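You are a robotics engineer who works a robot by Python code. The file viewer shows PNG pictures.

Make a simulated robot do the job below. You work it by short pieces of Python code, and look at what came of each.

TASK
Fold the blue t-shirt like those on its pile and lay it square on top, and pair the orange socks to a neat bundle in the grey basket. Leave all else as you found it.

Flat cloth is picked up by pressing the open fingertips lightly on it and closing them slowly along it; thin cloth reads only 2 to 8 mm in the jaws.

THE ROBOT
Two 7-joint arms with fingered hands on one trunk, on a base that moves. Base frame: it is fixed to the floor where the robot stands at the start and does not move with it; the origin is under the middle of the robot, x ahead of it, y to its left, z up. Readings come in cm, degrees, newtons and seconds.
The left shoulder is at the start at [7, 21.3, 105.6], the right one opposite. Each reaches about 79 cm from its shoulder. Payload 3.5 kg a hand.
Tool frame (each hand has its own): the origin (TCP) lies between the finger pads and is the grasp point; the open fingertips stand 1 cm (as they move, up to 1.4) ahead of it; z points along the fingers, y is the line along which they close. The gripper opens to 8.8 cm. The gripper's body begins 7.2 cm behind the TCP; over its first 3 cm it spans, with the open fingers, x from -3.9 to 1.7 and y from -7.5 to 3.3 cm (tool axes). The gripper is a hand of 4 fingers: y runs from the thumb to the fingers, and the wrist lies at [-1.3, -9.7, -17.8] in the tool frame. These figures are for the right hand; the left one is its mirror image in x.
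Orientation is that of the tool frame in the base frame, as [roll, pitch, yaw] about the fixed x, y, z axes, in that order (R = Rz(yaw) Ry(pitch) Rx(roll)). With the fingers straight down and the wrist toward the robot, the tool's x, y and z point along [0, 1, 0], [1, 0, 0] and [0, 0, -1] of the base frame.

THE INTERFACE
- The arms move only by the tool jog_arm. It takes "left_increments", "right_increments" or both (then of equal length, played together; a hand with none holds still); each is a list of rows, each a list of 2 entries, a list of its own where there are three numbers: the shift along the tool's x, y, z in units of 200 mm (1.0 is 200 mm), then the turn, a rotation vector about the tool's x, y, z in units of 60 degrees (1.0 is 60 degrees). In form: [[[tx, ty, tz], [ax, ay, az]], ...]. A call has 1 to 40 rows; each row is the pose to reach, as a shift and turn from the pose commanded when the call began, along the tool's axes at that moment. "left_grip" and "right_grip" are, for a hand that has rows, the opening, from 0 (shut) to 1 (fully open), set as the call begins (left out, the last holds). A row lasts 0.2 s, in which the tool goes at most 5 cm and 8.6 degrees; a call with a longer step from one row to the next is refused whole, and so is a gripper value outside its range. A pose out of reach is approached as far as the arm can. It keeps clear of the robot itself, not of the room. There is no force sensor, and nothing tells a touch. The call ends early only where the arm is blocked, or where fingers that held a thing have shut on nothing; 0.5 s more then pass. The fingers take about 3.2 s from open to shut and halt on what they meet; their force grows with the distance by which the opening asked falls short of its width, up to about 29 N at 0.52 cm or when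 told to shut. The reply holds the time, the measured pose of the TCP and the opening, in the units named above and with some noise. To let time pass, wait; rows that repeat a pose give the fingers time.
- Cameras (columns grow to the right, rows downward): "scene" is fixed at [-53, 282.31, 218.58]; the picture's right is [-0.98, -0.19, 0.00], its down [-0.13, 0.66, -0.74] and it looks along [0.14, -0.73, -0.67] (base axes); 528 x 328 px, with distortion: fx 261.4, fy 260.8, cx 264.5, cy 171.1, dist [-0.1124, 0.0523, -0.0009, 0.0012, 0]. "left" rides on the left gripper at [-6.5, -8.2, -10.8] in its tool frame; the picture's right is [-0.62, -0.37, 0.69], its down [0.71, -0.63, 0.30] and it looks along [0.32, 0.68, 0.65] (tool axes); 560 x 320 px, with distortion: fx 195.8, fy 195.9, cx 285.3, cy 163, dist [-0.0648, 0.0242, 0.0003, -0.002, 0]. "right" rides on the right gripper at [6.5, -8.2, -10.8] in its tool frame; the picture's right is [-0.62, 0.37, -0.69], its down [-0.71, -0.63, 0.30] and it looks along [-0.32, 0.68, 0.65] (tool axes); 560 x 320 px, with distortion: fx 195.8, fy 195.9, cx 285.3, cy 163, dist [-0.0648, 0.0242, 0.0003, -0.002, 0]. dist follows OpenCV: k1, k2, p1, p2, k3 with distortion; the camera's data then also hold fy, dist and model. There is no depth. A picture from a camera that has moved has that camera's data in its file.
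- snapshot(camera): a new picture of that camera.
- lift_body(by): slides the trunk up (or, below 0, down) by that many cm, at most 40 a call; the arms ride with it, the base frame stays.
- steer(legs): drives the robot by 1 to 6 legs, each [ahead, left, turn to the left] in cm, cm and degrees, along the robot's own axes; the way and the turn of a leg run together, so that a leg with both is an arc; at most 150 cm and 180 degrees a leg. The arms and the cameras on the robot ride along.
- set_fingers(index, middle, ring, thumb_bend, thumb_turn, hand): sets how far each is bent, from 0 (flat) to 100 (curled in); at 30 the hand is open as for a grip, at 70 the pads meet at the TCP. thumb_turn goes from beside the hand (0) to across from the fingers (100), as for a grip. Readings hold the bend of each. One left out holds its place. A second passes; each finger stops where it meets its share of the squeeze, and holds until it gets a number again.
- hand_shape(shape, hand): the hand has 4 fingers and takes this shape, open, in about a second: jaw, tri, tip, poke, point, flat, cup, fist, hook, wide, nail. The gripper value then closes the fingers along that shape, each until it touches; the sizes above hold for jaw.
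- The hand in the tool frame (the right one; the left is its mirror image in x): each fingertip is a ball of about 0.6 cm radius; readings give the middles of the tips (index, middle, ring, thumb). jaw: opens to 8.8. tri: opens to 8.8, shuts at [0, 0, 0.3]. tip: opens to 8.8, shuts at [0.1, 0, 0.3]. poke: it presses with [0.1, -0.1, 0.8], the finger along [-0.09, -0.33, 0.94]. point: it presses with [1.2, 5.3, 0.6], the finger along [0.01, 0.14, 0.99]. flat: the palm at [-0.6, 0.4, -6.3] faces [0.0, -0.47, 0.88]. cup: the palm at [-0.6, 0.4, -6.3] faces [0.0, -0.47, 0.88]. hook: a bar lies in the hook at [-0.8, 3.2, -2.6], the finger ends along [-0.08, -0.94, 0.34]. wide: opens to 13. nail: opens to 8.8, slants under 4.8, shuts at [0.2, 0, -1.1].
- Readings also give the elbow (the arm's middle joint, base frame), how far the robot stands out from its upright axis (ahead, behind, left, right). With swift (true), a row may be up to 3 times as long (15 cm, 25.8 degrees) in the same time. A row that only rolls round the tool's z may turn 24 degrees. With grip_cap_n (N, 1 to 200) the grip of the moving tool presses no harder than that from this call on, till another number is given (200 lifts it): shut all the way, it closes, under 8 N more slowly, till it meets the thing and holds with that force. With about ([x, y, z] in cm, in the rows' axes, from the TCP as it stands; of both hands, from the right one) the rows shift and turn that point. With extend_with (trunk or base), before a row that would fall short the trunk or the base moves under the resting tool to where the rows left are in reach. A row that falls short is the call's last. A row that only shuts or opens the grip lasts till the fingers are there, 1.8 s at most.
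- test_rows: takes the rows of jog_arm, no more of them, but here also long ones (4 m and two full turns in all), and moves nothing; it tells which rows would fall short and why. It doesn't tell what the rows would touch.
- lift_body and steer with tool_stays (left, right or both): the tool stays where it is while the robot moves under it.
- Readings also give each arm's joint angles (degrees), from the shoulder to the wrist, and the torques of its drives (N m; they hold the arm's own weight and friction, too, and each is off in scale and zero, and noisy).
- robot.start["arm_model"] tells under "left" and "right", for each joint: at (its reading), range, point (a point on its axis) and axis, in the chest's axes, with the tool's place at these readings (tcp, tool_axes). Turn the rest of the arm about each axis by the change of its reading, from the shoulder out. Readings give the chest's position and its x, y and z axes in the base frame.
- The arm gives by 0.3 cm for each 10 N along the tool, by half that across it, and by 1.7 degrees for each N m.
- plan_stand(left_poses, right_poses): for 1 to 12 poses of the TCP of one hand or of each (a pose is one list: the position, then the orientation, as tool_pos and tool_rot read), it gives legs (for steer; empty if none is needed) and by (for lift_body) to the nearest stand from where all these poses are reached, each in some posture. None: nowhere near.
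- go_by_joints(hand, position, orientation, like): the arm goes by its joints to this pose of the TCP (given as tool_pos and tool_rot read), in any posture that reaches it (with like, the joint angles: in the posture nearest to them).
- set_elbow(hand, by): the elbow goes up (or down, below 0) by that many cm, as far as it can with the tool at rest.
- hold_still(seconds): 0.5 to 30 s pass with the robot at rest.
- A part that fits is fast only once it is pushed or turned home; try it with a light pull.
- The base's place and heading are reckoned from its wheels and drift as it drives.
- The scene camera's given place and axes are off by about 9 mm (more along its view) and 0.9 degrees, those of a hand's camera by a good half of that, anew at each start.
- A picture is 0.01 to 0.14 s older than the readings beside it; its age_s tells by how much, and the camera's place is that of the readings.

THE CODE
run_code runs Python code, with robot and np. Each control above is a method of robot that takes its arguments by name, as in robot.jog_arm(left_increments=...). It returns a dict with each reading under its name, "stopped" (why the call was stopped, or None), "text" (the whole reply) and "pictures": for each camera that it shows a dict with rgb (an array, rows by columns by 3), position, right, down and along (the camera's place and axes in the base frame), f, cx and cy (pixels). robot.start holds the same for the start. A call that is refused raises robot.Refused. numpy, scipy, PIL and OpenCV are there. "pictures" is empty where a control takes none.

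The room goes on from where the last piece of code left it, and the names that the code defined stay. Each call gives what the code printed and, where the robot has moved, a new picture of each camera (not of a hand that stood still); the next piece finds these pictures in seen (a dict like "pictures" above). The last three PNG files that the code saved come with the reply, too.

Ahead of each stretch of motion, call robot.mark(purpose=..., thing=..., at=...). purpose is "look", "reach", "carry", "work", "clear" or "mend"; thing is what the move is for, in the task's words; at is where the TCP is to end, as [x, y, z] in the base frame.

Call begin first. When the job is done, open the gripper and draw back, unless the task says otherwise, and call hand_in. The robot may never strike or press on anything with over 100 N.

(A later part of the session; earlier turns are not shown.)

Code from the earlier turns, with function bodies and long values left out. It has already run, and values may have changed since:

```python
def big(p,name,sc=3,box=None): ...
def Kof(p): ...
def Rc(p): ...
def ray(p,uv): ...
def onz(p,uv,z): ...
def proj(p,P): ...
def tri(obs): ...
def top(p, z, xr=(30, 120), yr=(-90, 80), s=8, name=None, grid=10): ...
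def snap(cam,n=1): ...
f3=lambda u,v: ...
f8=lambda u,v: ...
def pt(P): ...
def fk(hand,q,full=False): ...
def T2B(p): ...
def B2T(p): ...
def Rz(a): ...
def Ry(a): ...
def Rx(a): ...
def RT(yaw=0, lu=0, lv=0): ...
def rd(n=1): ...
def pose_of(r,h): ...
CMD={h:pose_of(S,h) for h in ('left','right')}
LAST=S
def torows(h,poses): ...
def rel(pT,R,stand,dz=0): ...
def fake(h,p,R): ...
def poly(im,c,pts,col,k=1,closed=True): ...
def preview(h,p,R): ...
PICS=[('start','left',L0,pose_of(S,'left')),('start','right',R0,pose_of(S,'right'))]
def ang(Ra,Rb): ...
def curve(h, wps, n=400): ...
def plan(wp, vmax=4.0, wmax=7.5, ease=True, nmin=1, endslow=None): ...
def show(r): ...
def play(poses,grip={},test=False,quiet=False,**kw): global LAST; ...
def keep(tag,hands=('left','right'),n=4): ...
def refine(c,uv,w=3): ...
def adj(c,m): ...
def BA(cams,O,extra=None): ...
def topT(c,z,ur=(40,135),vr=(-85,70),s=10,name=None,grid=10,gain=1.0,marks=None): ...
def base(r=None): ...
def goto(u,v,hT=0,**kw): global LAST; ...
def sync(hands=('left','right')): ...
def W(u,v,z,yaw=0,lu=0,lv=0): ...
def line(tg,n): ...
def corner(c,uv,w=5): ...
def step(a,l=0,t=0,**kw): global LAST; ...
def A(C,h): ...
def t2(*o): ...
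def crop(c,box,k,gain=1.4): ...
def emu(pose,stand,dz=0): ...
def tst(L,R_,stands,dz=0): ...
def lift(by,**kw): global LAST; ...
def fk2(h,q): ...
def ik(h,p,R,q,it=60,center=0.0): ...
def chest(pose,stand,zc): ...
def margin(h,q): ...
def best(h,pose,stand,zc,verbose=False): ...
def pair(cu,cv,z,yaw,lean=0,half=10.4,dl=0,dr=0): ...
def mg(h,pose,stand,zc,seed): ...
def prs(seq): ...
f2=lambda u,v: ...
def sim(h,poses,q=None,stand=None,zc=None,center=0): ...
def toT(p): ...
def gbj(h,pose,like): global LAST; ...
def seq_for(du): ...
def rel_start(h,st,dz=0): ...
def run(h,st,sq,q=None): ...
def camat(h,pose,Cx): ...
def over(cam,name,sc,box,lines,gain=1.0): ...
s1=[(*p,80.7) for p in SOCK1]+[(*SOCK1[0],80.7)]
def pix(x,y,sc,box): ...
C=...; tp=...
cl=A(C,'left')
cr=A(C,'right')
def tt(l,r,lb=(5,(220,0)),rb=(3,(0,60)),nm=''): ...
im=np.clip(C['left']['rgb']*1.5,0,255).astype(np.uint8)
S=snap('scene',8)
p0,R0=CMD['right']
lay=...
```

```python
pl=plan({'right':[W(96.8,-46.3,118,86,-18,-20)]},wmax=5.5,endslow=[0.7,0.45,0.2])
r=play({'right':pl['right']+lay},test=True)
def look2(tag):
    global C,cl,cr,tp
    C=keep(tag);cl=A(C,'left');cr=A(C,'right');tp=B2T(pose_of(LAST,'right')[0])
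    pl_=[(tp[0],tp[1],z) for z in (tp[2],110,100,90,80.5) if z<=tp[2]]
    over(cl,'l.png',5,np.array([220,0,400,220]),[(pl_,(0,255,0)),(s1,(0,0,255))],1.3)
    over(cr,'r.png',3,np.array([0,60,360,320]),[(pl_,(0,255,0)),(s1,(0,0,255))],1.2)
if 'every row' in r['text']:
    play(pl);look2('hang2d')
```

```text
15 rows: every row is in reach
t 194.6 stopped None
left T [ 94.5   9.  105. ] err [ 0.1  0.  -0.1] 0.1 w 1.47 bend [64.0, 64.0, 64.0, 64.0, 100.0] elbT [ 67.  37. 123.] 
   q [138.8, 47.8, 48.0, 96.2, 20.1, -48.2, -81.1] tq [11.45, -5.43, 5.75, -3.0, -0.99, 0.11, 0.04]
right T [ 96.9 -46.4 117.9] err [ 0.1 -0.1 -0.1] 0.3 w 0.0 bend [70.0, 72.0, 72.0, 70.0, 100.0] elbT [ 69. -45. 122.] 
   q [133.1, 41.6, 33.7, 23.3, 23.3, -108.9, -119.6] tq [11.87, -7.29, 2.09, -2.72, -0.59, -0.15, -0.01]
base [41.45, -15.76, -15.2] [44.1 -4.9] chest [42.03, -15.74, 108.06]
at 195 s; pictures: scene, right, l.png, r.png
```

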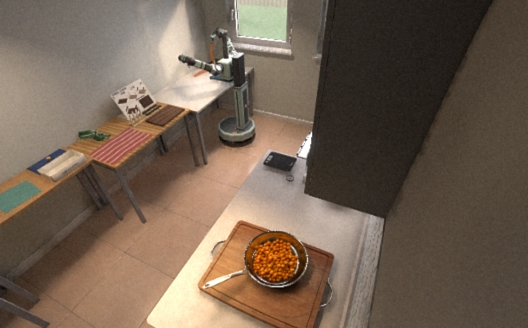

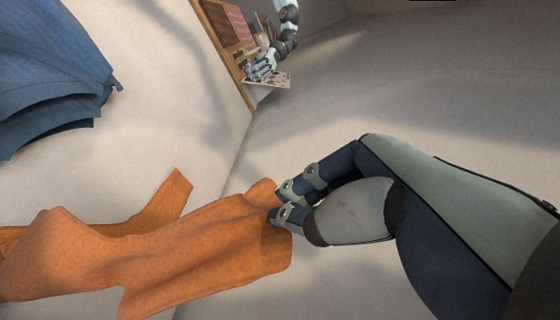

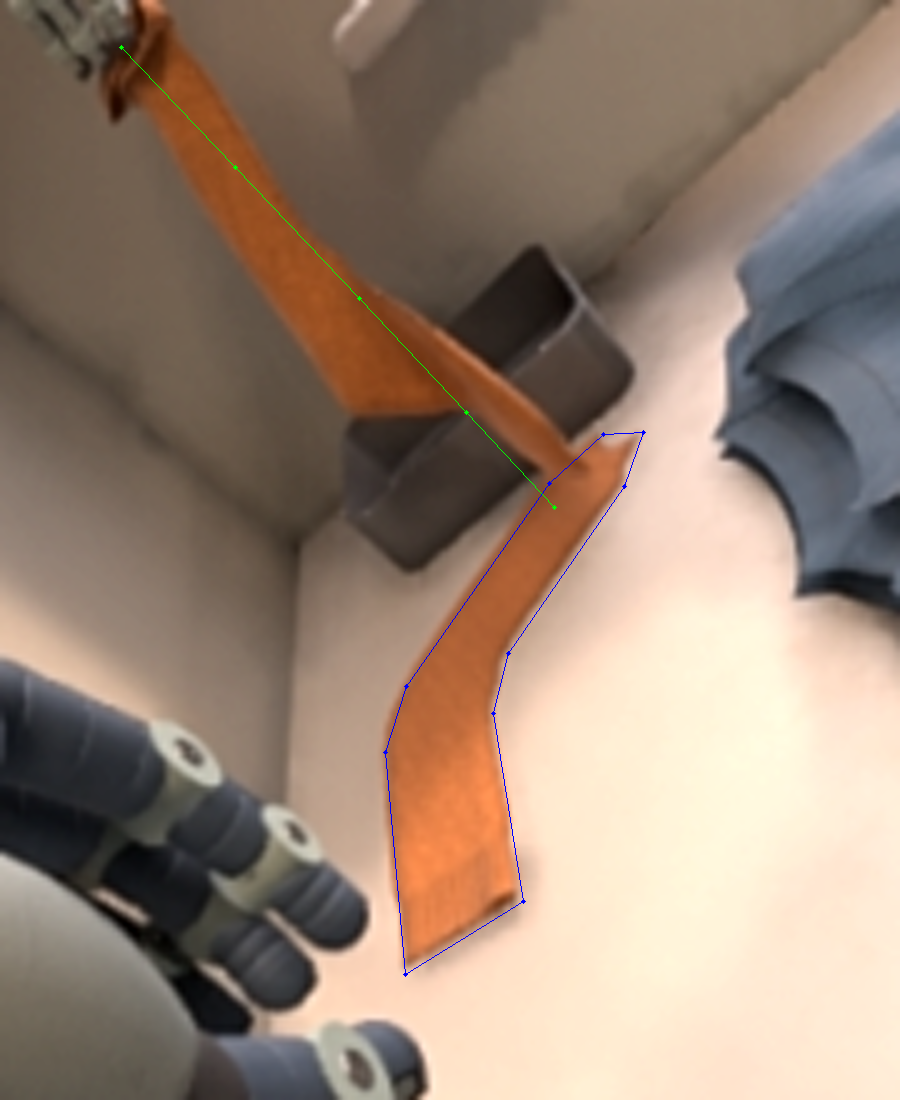

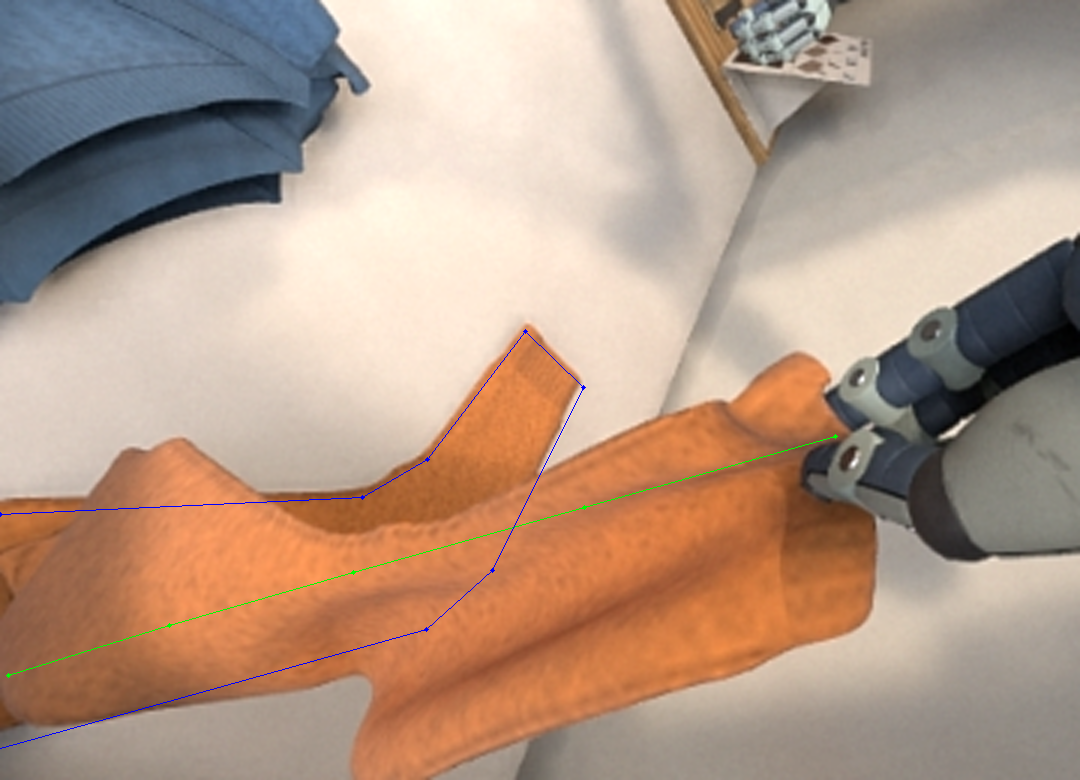

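```python
tt((585,468),(172,442),nm='toe');tt((572,440),(130,452),nm='toe2');tt((352,412),(370,778),nm='heel');tt((505,450),(12,715),nm='sole')
im=np.clip(C['left']['rgb']*1.5,0,255).astype(np.uint8);big(im,'l.png',12,(280,30,360,110))
big(snap('right',4),'r.png',2)
```

```text
toe [ 92.8 -39.   85.1] [array([-0.4,  0.2]), array([-1.1, -0.5])]
toe2 [ 92.3 -40.5  86.3] [array([ 0.4, -0.3]), array([1.6, 0.6])]
heel [103.6 -50.   94.7] [array([-1.8,  0.5]), array([-6.8, -0.5])]
sole [ 96.9 -48.4  85.4] [array([ 0.3, -0.2]), array([2. , 0.1])]
at 195 s; pictures: l.png, r.png
```

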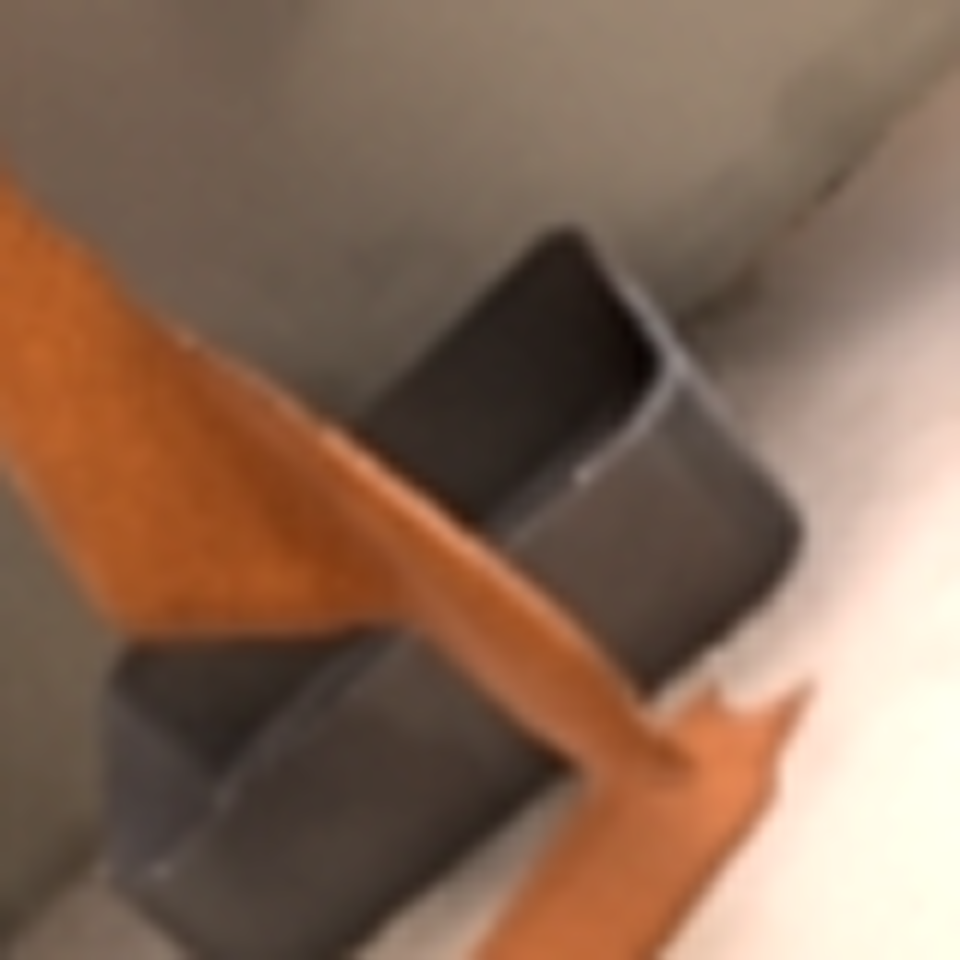

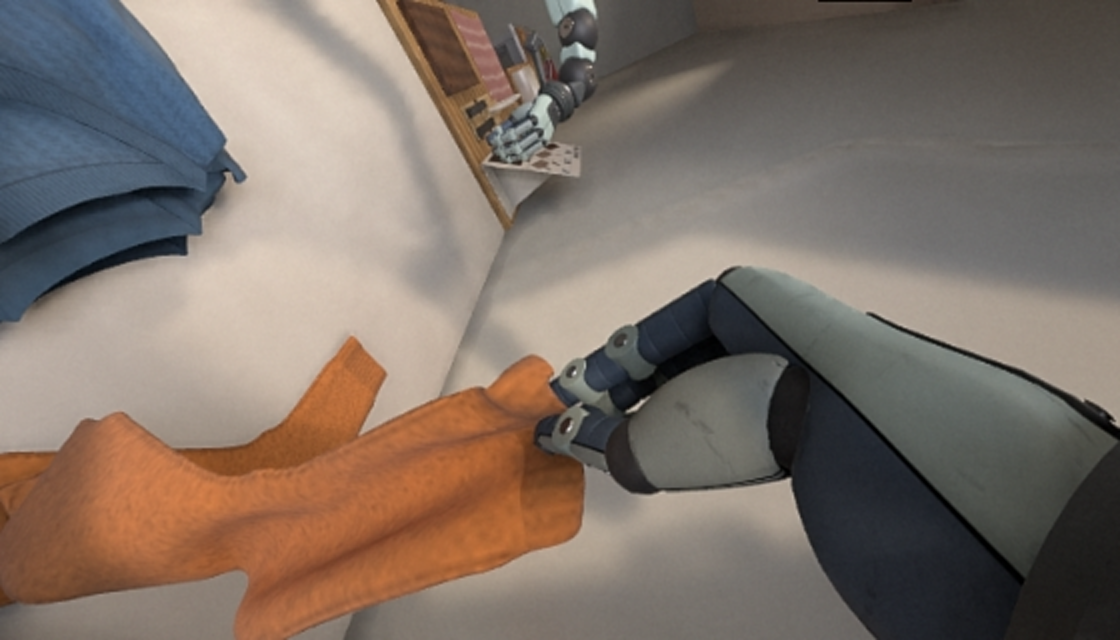

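```python
LAST=robot.hold_still(seconds=1.5)
look2('hang2e')
```

```text
at 196 s; pictures: scene, l.png, r.png
```

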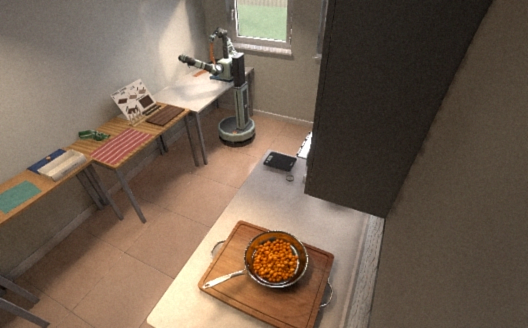

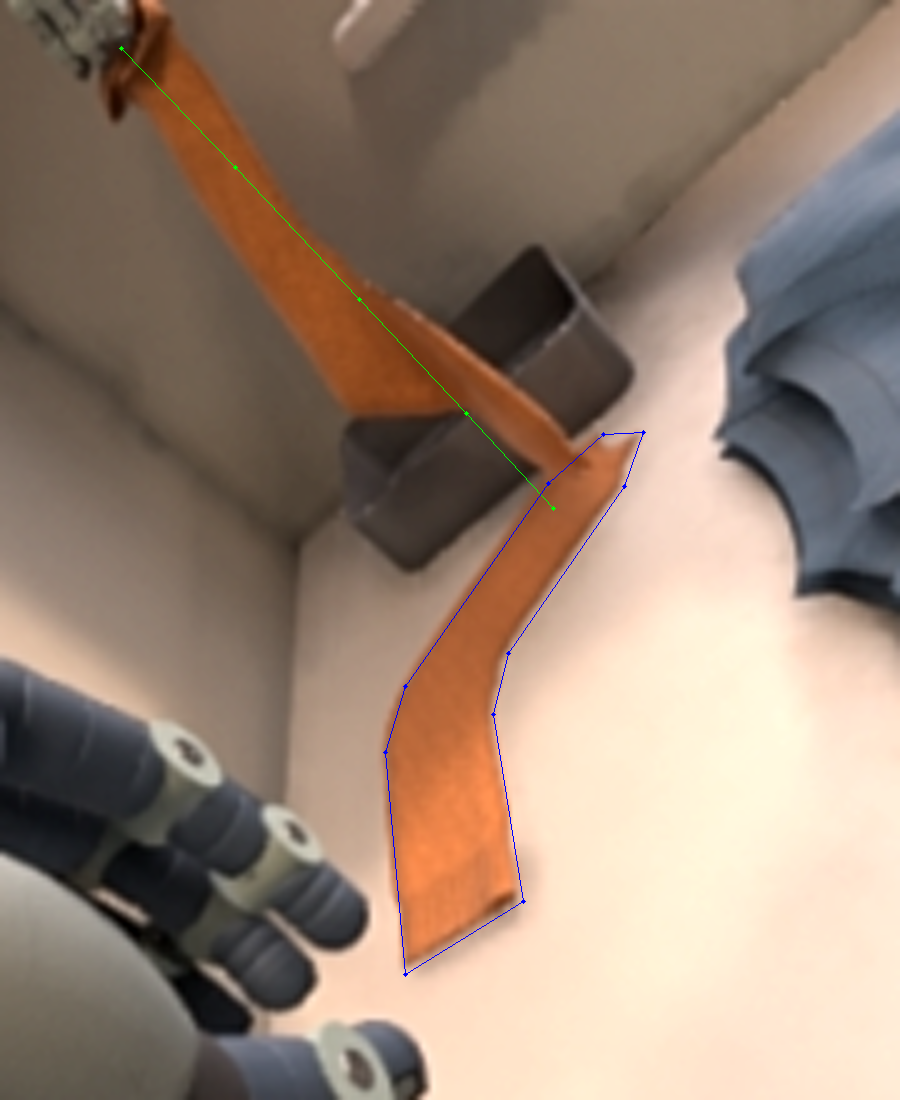

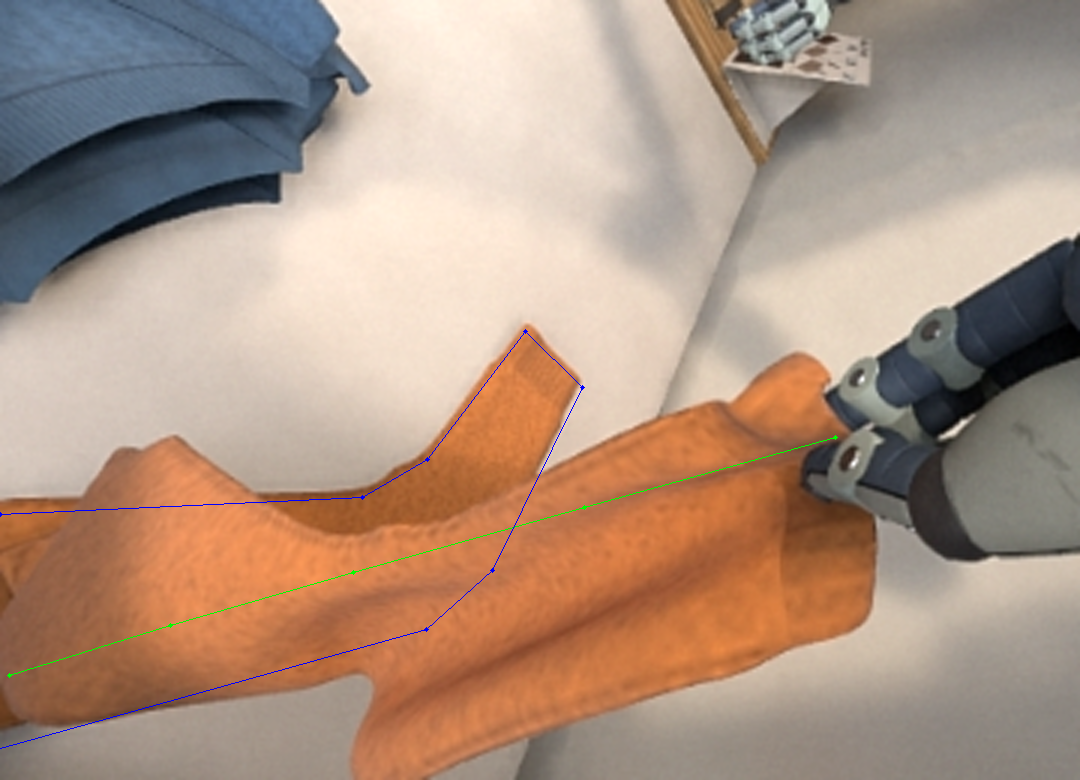

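```python
pl=plan({'right':[W(95.6,-52.5,114.8,88,-16,-16)]},vmax=1.8)
lay=[W(101,-44,109,84,-15,-15),W(108,-34,99,78,-12,-12),W(110,-25,90,76,-6,-8),W(110,-16,82.5,74,-2,-6),W(110,-15,81.3,65,0,0)]
tg=pl['right'][-1];print('wrist',B2T(tg[0]+tg[1]@np.array([-1.3,-9.7,-17.8])))
r=play({'right':pl['right']+lay},test=True)
if 'every row' in r['text']:
    play(pl);look2('hang2f')
```

```text
wrist [ 91.6 -66.7 128.8]
11 rows: right hand would fall short: row 3, 4, 5, 6, 7 (row 3: the arm would meet the robot's body; short by 1.3 cm and 1.0 degrees; another posture of the arm reaches the last pose; with extend_with the robot looks for a place from which the rows are in reach)
at 196 s; pictures: scene
```

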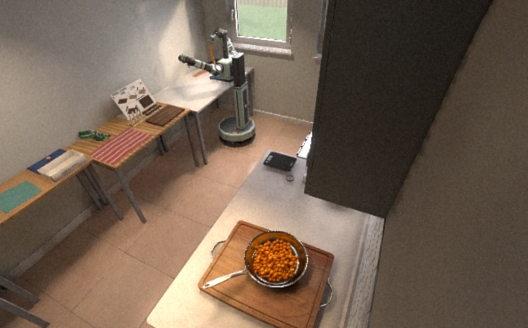

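```python
for cand in [(80,-18,-12),(76,-17,-14),(82,-21,-12),(78,-20,-16)]:
    pl=plan({'right':[W(95.6,-52.3,114.8,*cand)]},vmax=1.8)
    tg=pl['right'][-1];print(cand,'wrist',B2T(tg[0]+tg[1]@np.array([-1.3,-9.7,-17.8])))
    lay[0]=W(101,-44,109,80,-16,-15)
    r=play({'right':pl['right']+lay},test=True)
```

```text
(80, -18, -12) wrist [ 89.7 -65.4 129.2]
11 rows: every row is in reach
(76, -17, -14) wrist [ 89.4 -65.8 128.7]
11 rows: every row is in reach
(82, -21, -12) wrist [ 89.2 -65.3 129. ]
11 rows: every row is in reach
(78, -20, -16) wrist [ 88.8 -66.2 127.9]
11 rows: every row is in reach
at 196 s; pictures: scene
```

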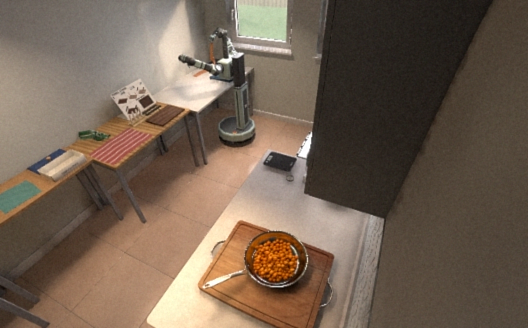

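```python
pl=plan({'right':[W(95.6,-51.6,114.8,81,-18,-11)]},vmax=1.8)
r=play({'right':pl['right']+lay},test=True)
if 'every row' in r['text']:
    play(pl);look2('hang2f')
```

```text
11 rows: every row is in reach
t 198.0 stopped None
left T [ 94.5   8.9 105. ] err [ 0.1 -0.  -0.1] 0.1 w 1.47 bend [64.0, 64.0, 64.0, 64.0, 100.0] elbT [ 67.  37. 123.] 
   q [138.7, 47.8, 47.9, 96.2, 20.1, -48.1, -81.2] tq [11.66, -5.08, 5.78, -2.87, -0.98, 0.12, 0.06]
right T [ 95.7 -51.8 114.8] err [ 0.1 -0.2 -0. ] 0.4 w 0.0 bend [70.0, 72.0, 72.0, 70.0, 100.0] elbT [ 68. -46. 122.] 
   q [136.1, 45.2, 23.1, 26.5, 16.6, -105.4, -119.5] tq [10.65, -8.52, 1.99, -3.35, -0.6, -0.11, -0.01]
base [41.45, -15.76, -15.2] [44.1 -4.9] chest [42.01, -15.74, 108.12]
at 198 s; pictures: scene, right, l.png, r.png
```

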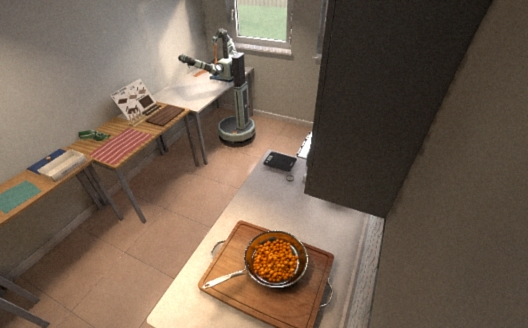

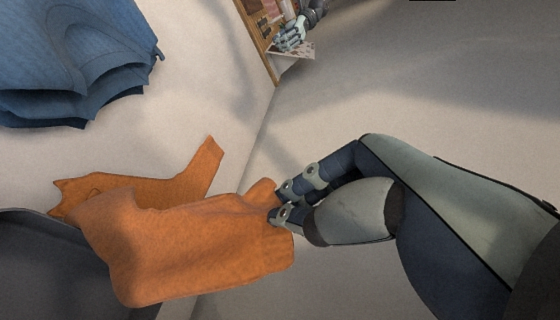

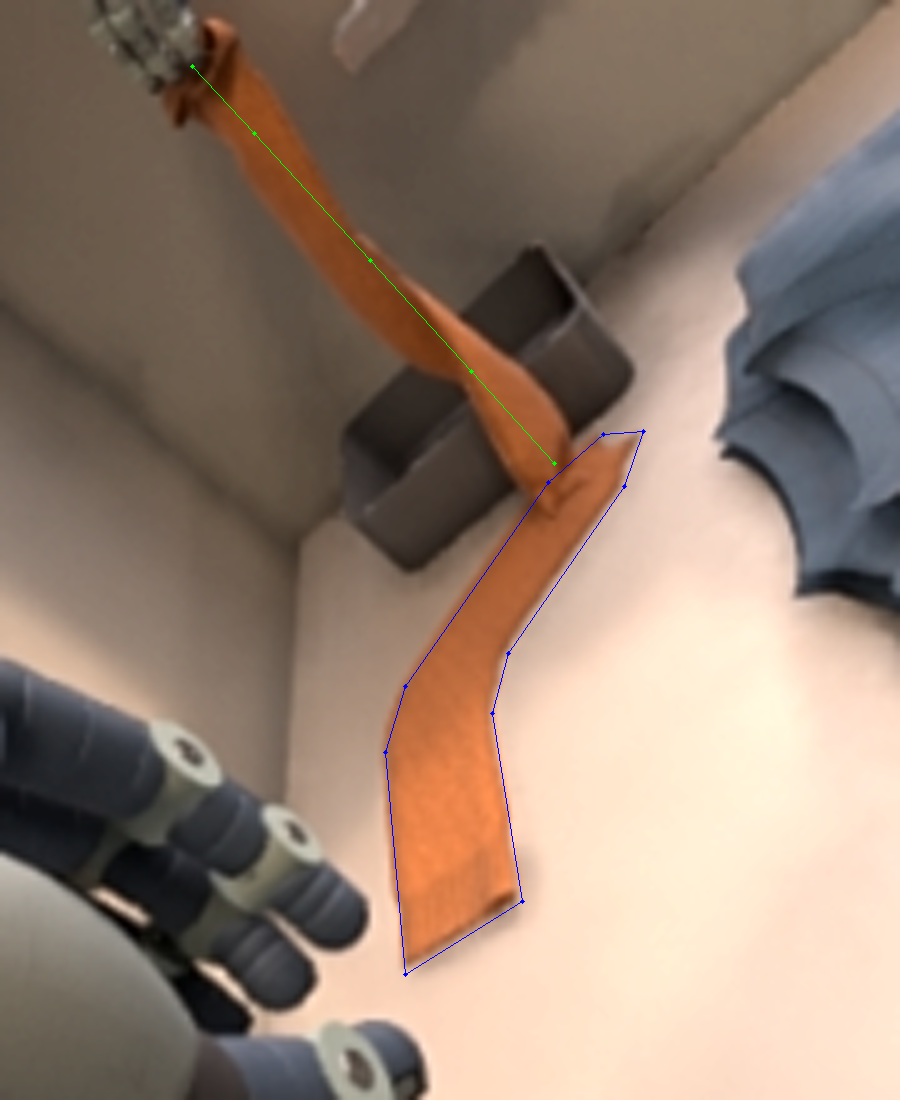

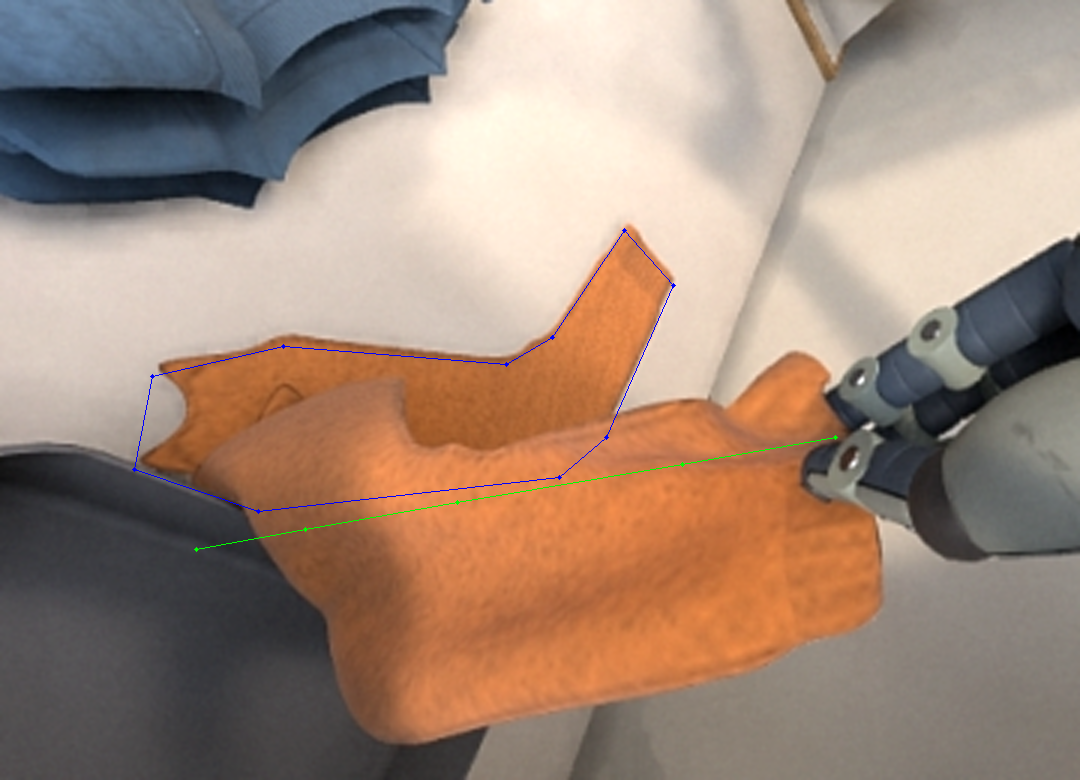

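```python
im=np.clip(C['left']['rgb']*1.5,0,255).astype(np.uint8);big(im,'l.png',12,(280,40,360,120))
im=np.clip(C['right']['rgb']*1.3,0,255).astype(np.uint8);big(im,'r.png',7,(30,160,190,315))
for p in [(580,478),(550,515),(570,440),(505,460)]: print(p,B2T(onz(cl,pix(*p,5,(220,0)),81.3)))
for p in [(285,387),(400,383),(200,470)]: print(p,B2T(onz(cr,pix(*p,3,(0,60)),81.3)))
```

```text
(580, 478) [ 94.2 -45.8  81.3]
(550, 515) [ 97.1 -44.4  81.3]
(570, 440) [ 93.7 -51.4  81.3]
(505, 460) [ 98.9 -56.4  81.3]
(285, 387) [ 93.3 -44.   81.3]
(400, 383) [ 97.7 -40.4  81.3]
(200, 470) [ 93.3 -49.   81.3]
at 198 s; pictures: l.png, r.png
```

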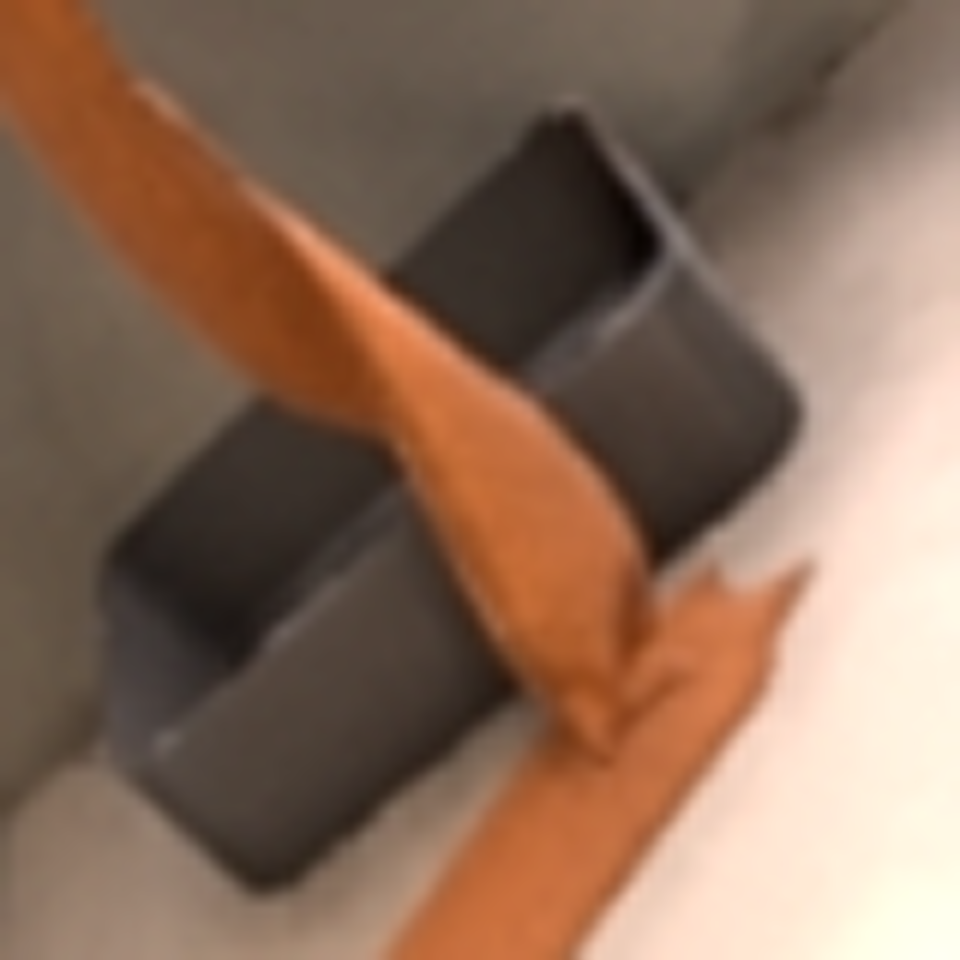

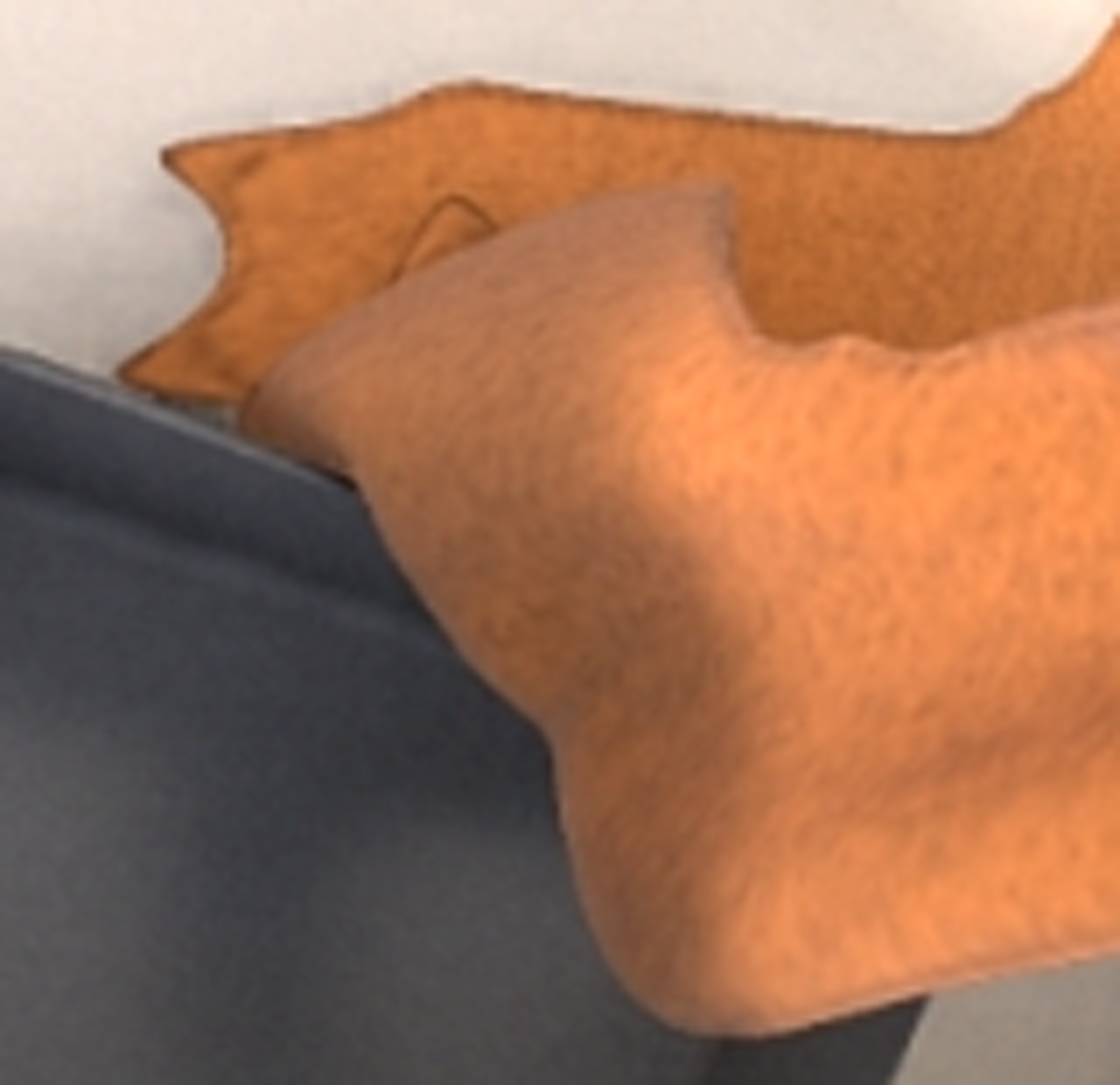

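```python
pl=plan({'right':[W(95.6,-49,120,70,-21,-13),W(95.8,-46,123,58,-22,-14)]},vmax=2.2,wmax=5)
lay=[W(101,-42,109,60,-14,-12),W(108,-34,99,70,-10,-12),W(110,-25,90,74,-6,-8),W(110,-16,82.5,74,-2,-6),W(110,-15,81.3,65,0,0)]
r=play({'right':pl['right']+lay},test=True)
if 'every row' in r['text']:
    robot.mark(purpose='mend',thing='orange sock',at=[float(x) for x in T2B([95.8,-46,123])])
    play(pl);look2('hang2g')
```

```text
13 rows: every row is in reach
t 200.3 stopped None
left T [ 94.5   8.9 105. ] err [ 0.1 -0.  -0.1] 0.1 w 1.47 bend [64.0, 64.0, 64.0, 64.0, 100.0] elbT [ 67.  37. 123.] 
   q [138.7, 47.8, 47.9, 96.1, 20.0, -48.1, -81.2] tq [11.67, -5.0, 5.65, -2.94, -0.99, 0.14, 0.06]
right T [ 95.8 -46.  123. ] err [-0. -0. -0.] 0.2 w 0.0 bend [70.0, 72.0, 72.0, 70.0, 100.0] elbT [ 61. -47. 126.] 
   q [157.9, 48.6, 32.6, 50.6, 43.3, -75.7, -109.3] tq [8.63, -9.74, 3.31, -2.38, -0.98, -0.11, -0.03]
base [41.45, -15.76, -15.2] [44.1 -4.9] chest [41.97, -15.75, 108.12]
at 201 s; pictures: scene, right, l.png, r.png
```

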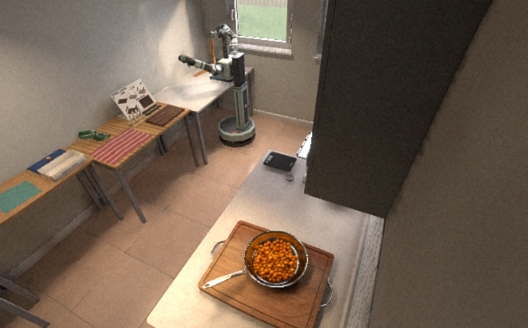

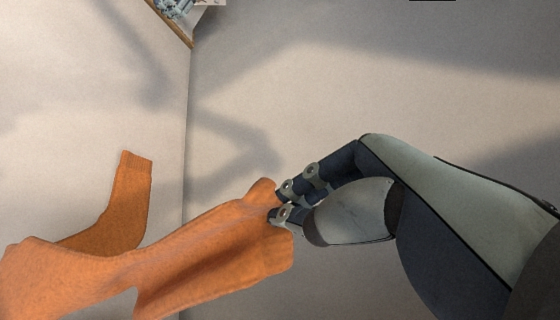

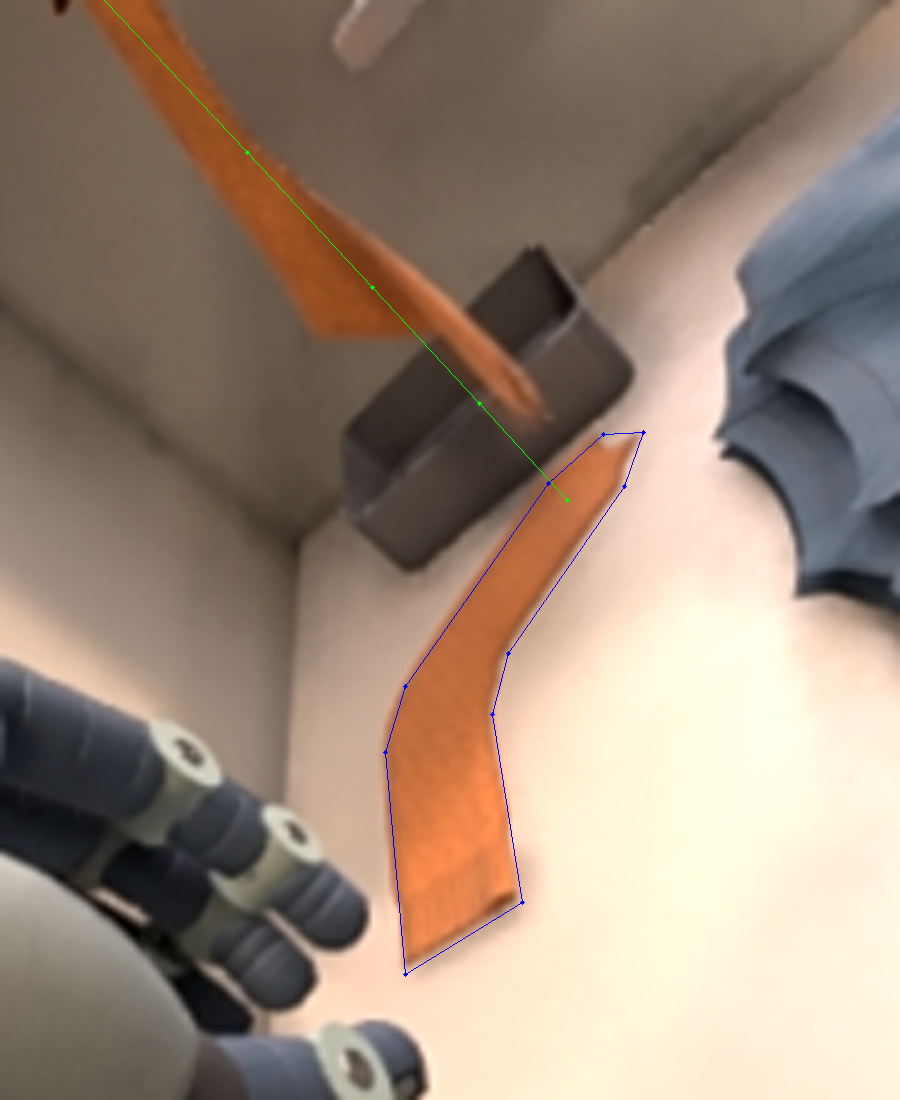

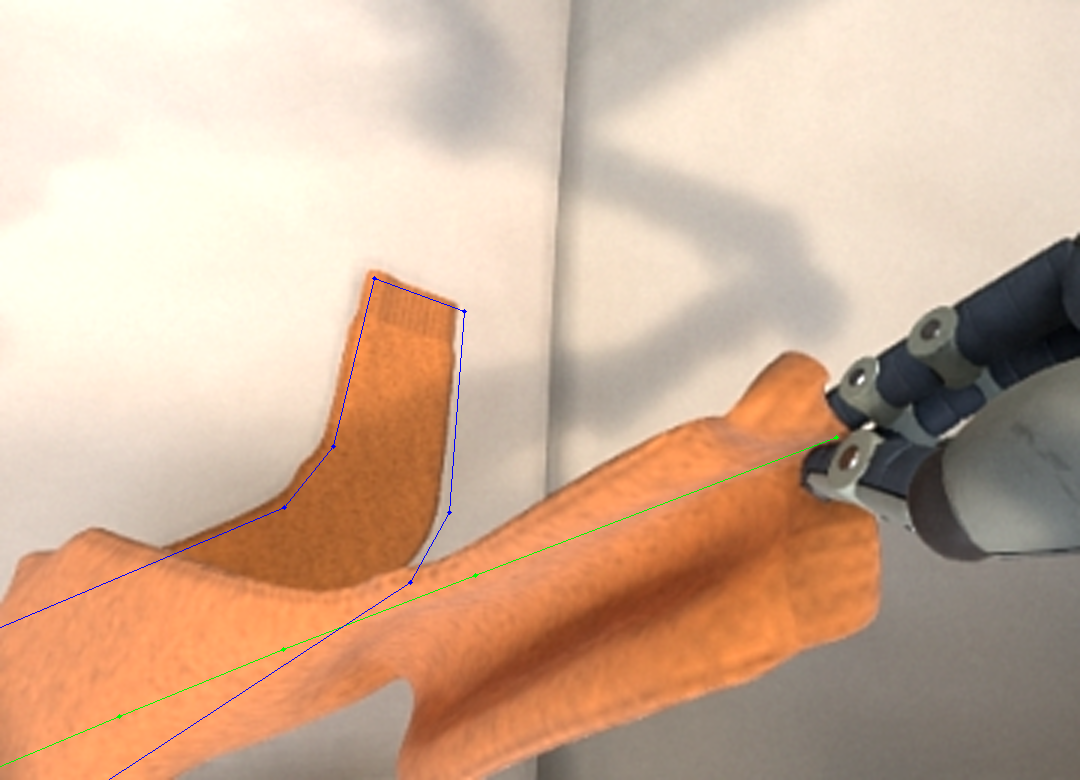

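```python
im=np.clip(C['left']['rgb']*1.7,0,255).astype(np.uint8);big(im,'l.png',12,(270,25,350,105))
for t in PICS:
    if t[0]=='hang2b' and t[1]=='left': big(np.clip(t[2]['rgb']*1.7,0,255).astype(np.uint8),'l0.png',12,(270,25,350,105))
tt((548,418),(92,532),nm='bump1');tt((528,388),(25,555),nm='bump2');tt((532,425),(25,555),nm='bump2b');tt((315,335),(400,790),nm='heel')
big(C['right'],'r.png',4,(0,170,300,320))
```

```text
bump1 [ 92.8 -38.8  89.3] [array([-1.4,  0.7]), array([-6. ,  0.3])]
bump2 [ 92.  -40.   90.8] [array([ 1. , -0.6]), array([ 5.9, -0.5])]
bump2b [ 92.7 -39.5  89.1] [array([ 2.1, -1.2]), array([11.3, -1. ])]
heel [101.2 -51.4  99.3] [array([ 0.8, -0.2]), array([ 3.1, -1.2])]
at 201 s; pictures: l.png, l0.png, r.png
```

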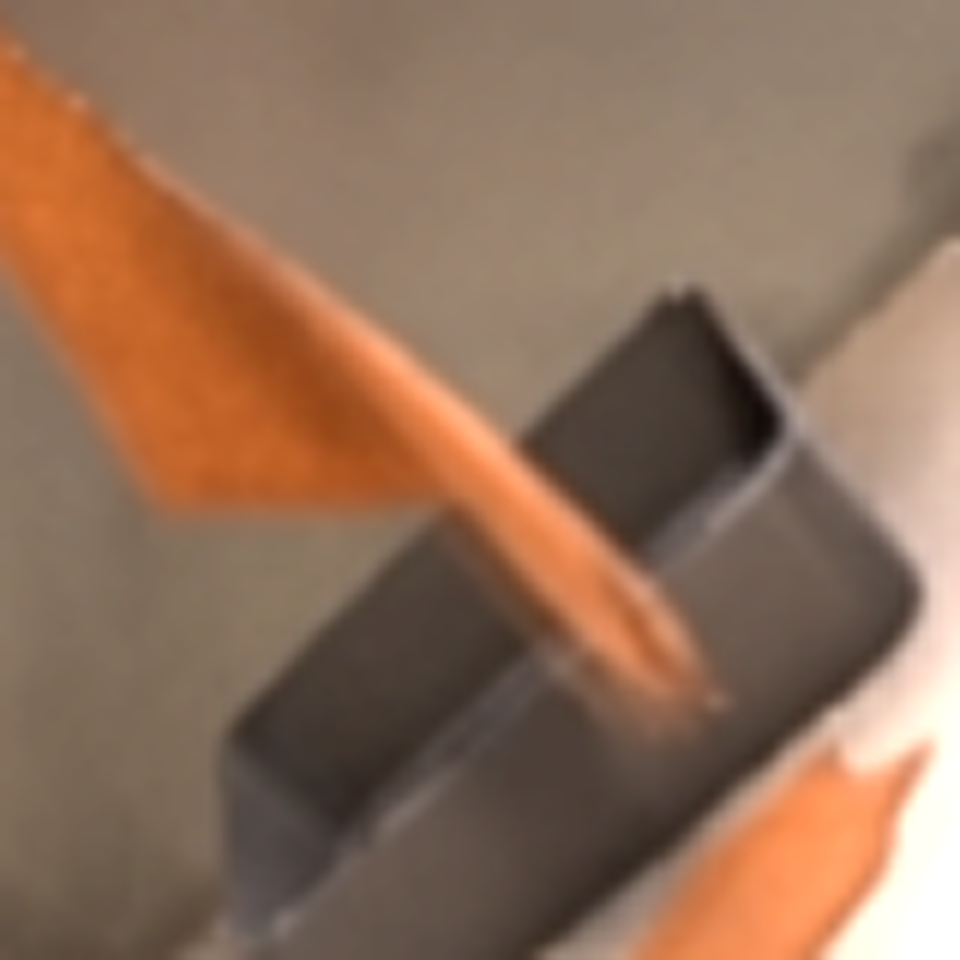

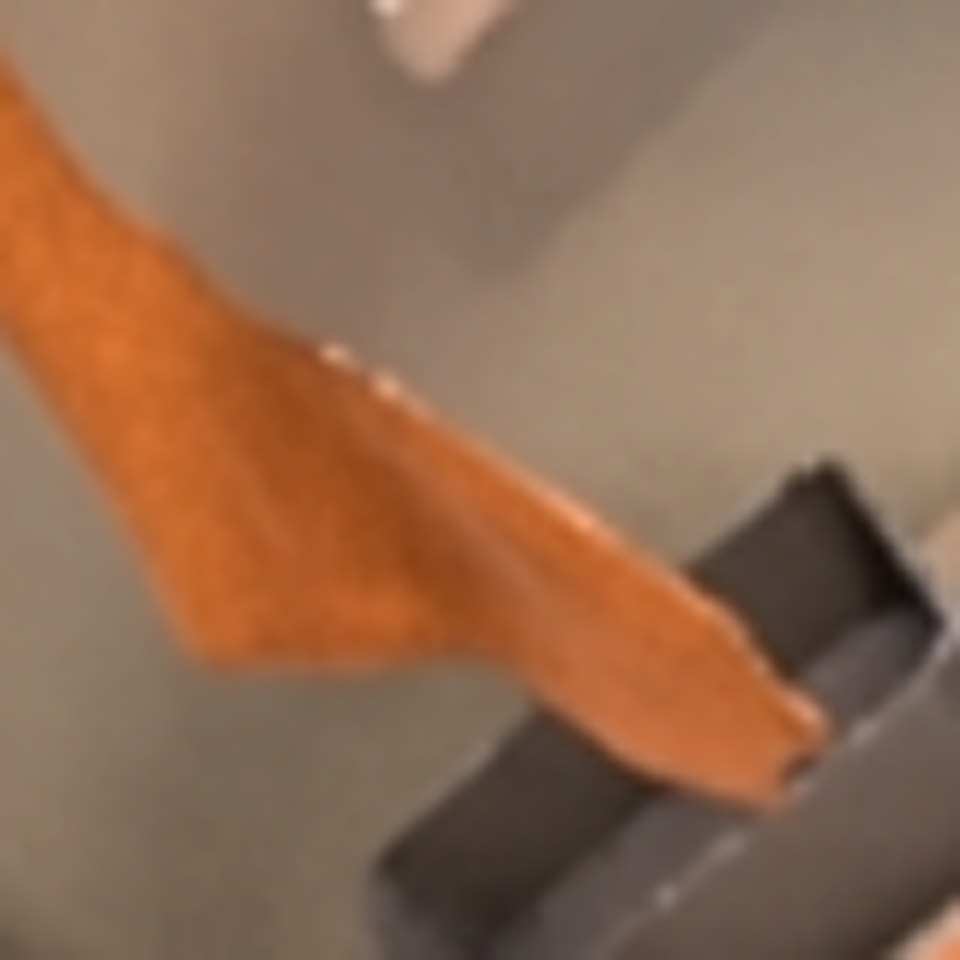

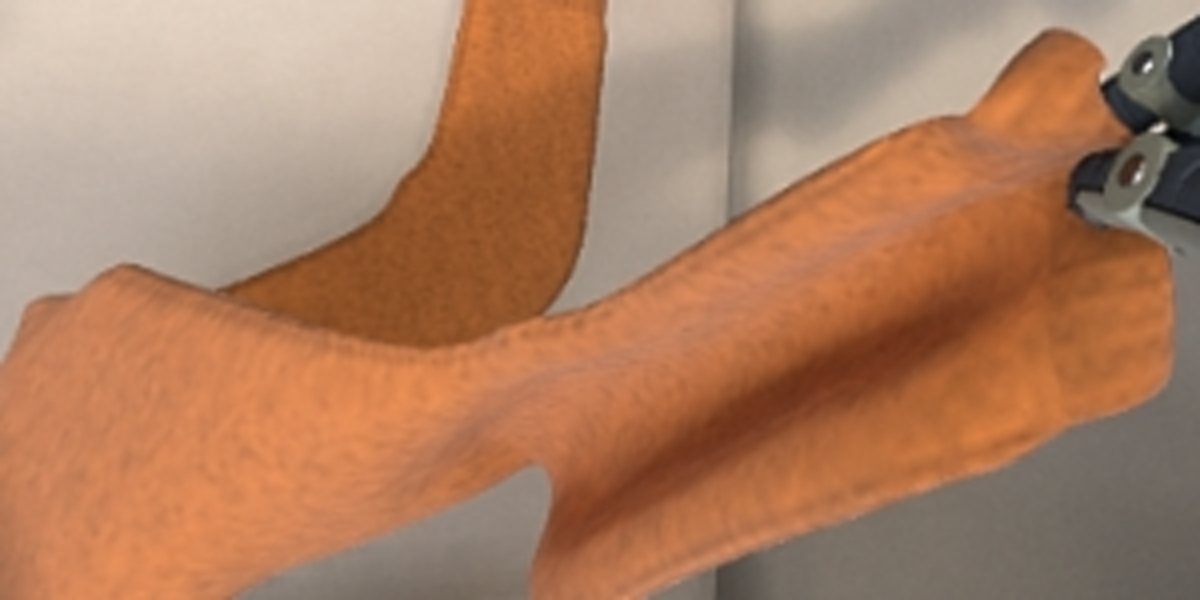

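```python
Rh=RT(40,-36,-20)
pl=plan({'right':[(T2B([96.2,-46.3,121.5]),Rz(20)@Rh)]},vmax=2.2,wmax=4.5,endslow=[0.7,0.45,0.2])
lay=[W(101,-42,109,62,-22,-25),W(108,-34,99,70,-12,-18),W(110,-25,90,74,-6,-10),W(110,-16,82.5,74,-2,-6),W(110,-15,81.3,65,0,0)]
tg=pl['right'][-1];print('wrist',B2T(tg[0]+tg[1]@np.array([-1.3,-9.7,-17.8])))
r=play({'right':pl['right']+lay},test=True)
if 'every row' in r['text']:
    play(pl);look2('hang2h')
    im=np.clip(snap('left')['rgb']*1.7,0,255).astype(np.uint8);big(im,'l1.png',12,(270,25,350,105))
```

```text
wrist [ 84.9 -61.5 128.9]
12 rows: every row is in reach
t 203.4 stopped None
left T [ 94.5   8.9 105. ] err [ 0.1 -0.  -0.2] 0.1 w 1.47 bend [64.0, 64.0, 64.0, 64.0, 100.0] elbT [ 67.  37. 123.] 
   q [138.7, 47.8, 47.9, 96.1, 20.0, -48.1, -81.2] tq [11.83, -4.97, 5.81, -2.69, -0.97, 0.14, 0.05]
right T [ 96.2 -46.3 121.4] err [ 0.  -0.  -0.1] 0.3 w 0.0 bend [70.0, 72.0, 72.0, 70.0, 100.0] elbT [ 59. -52. 120.] 
   q [150.8, 65.1, 51.2, 59.0, 39.4, -67.4, -103.1] tq [8.95, -10.35, 4.3, -0.88, -1.05, -0.05, -0.02]
base [41.45, -15.76, -15.2] [44.1 -4.9] chest [41.98, -15.75, 108.12]
at 206 s; pictures: scene, right, l.png, r.png, l1.png
```

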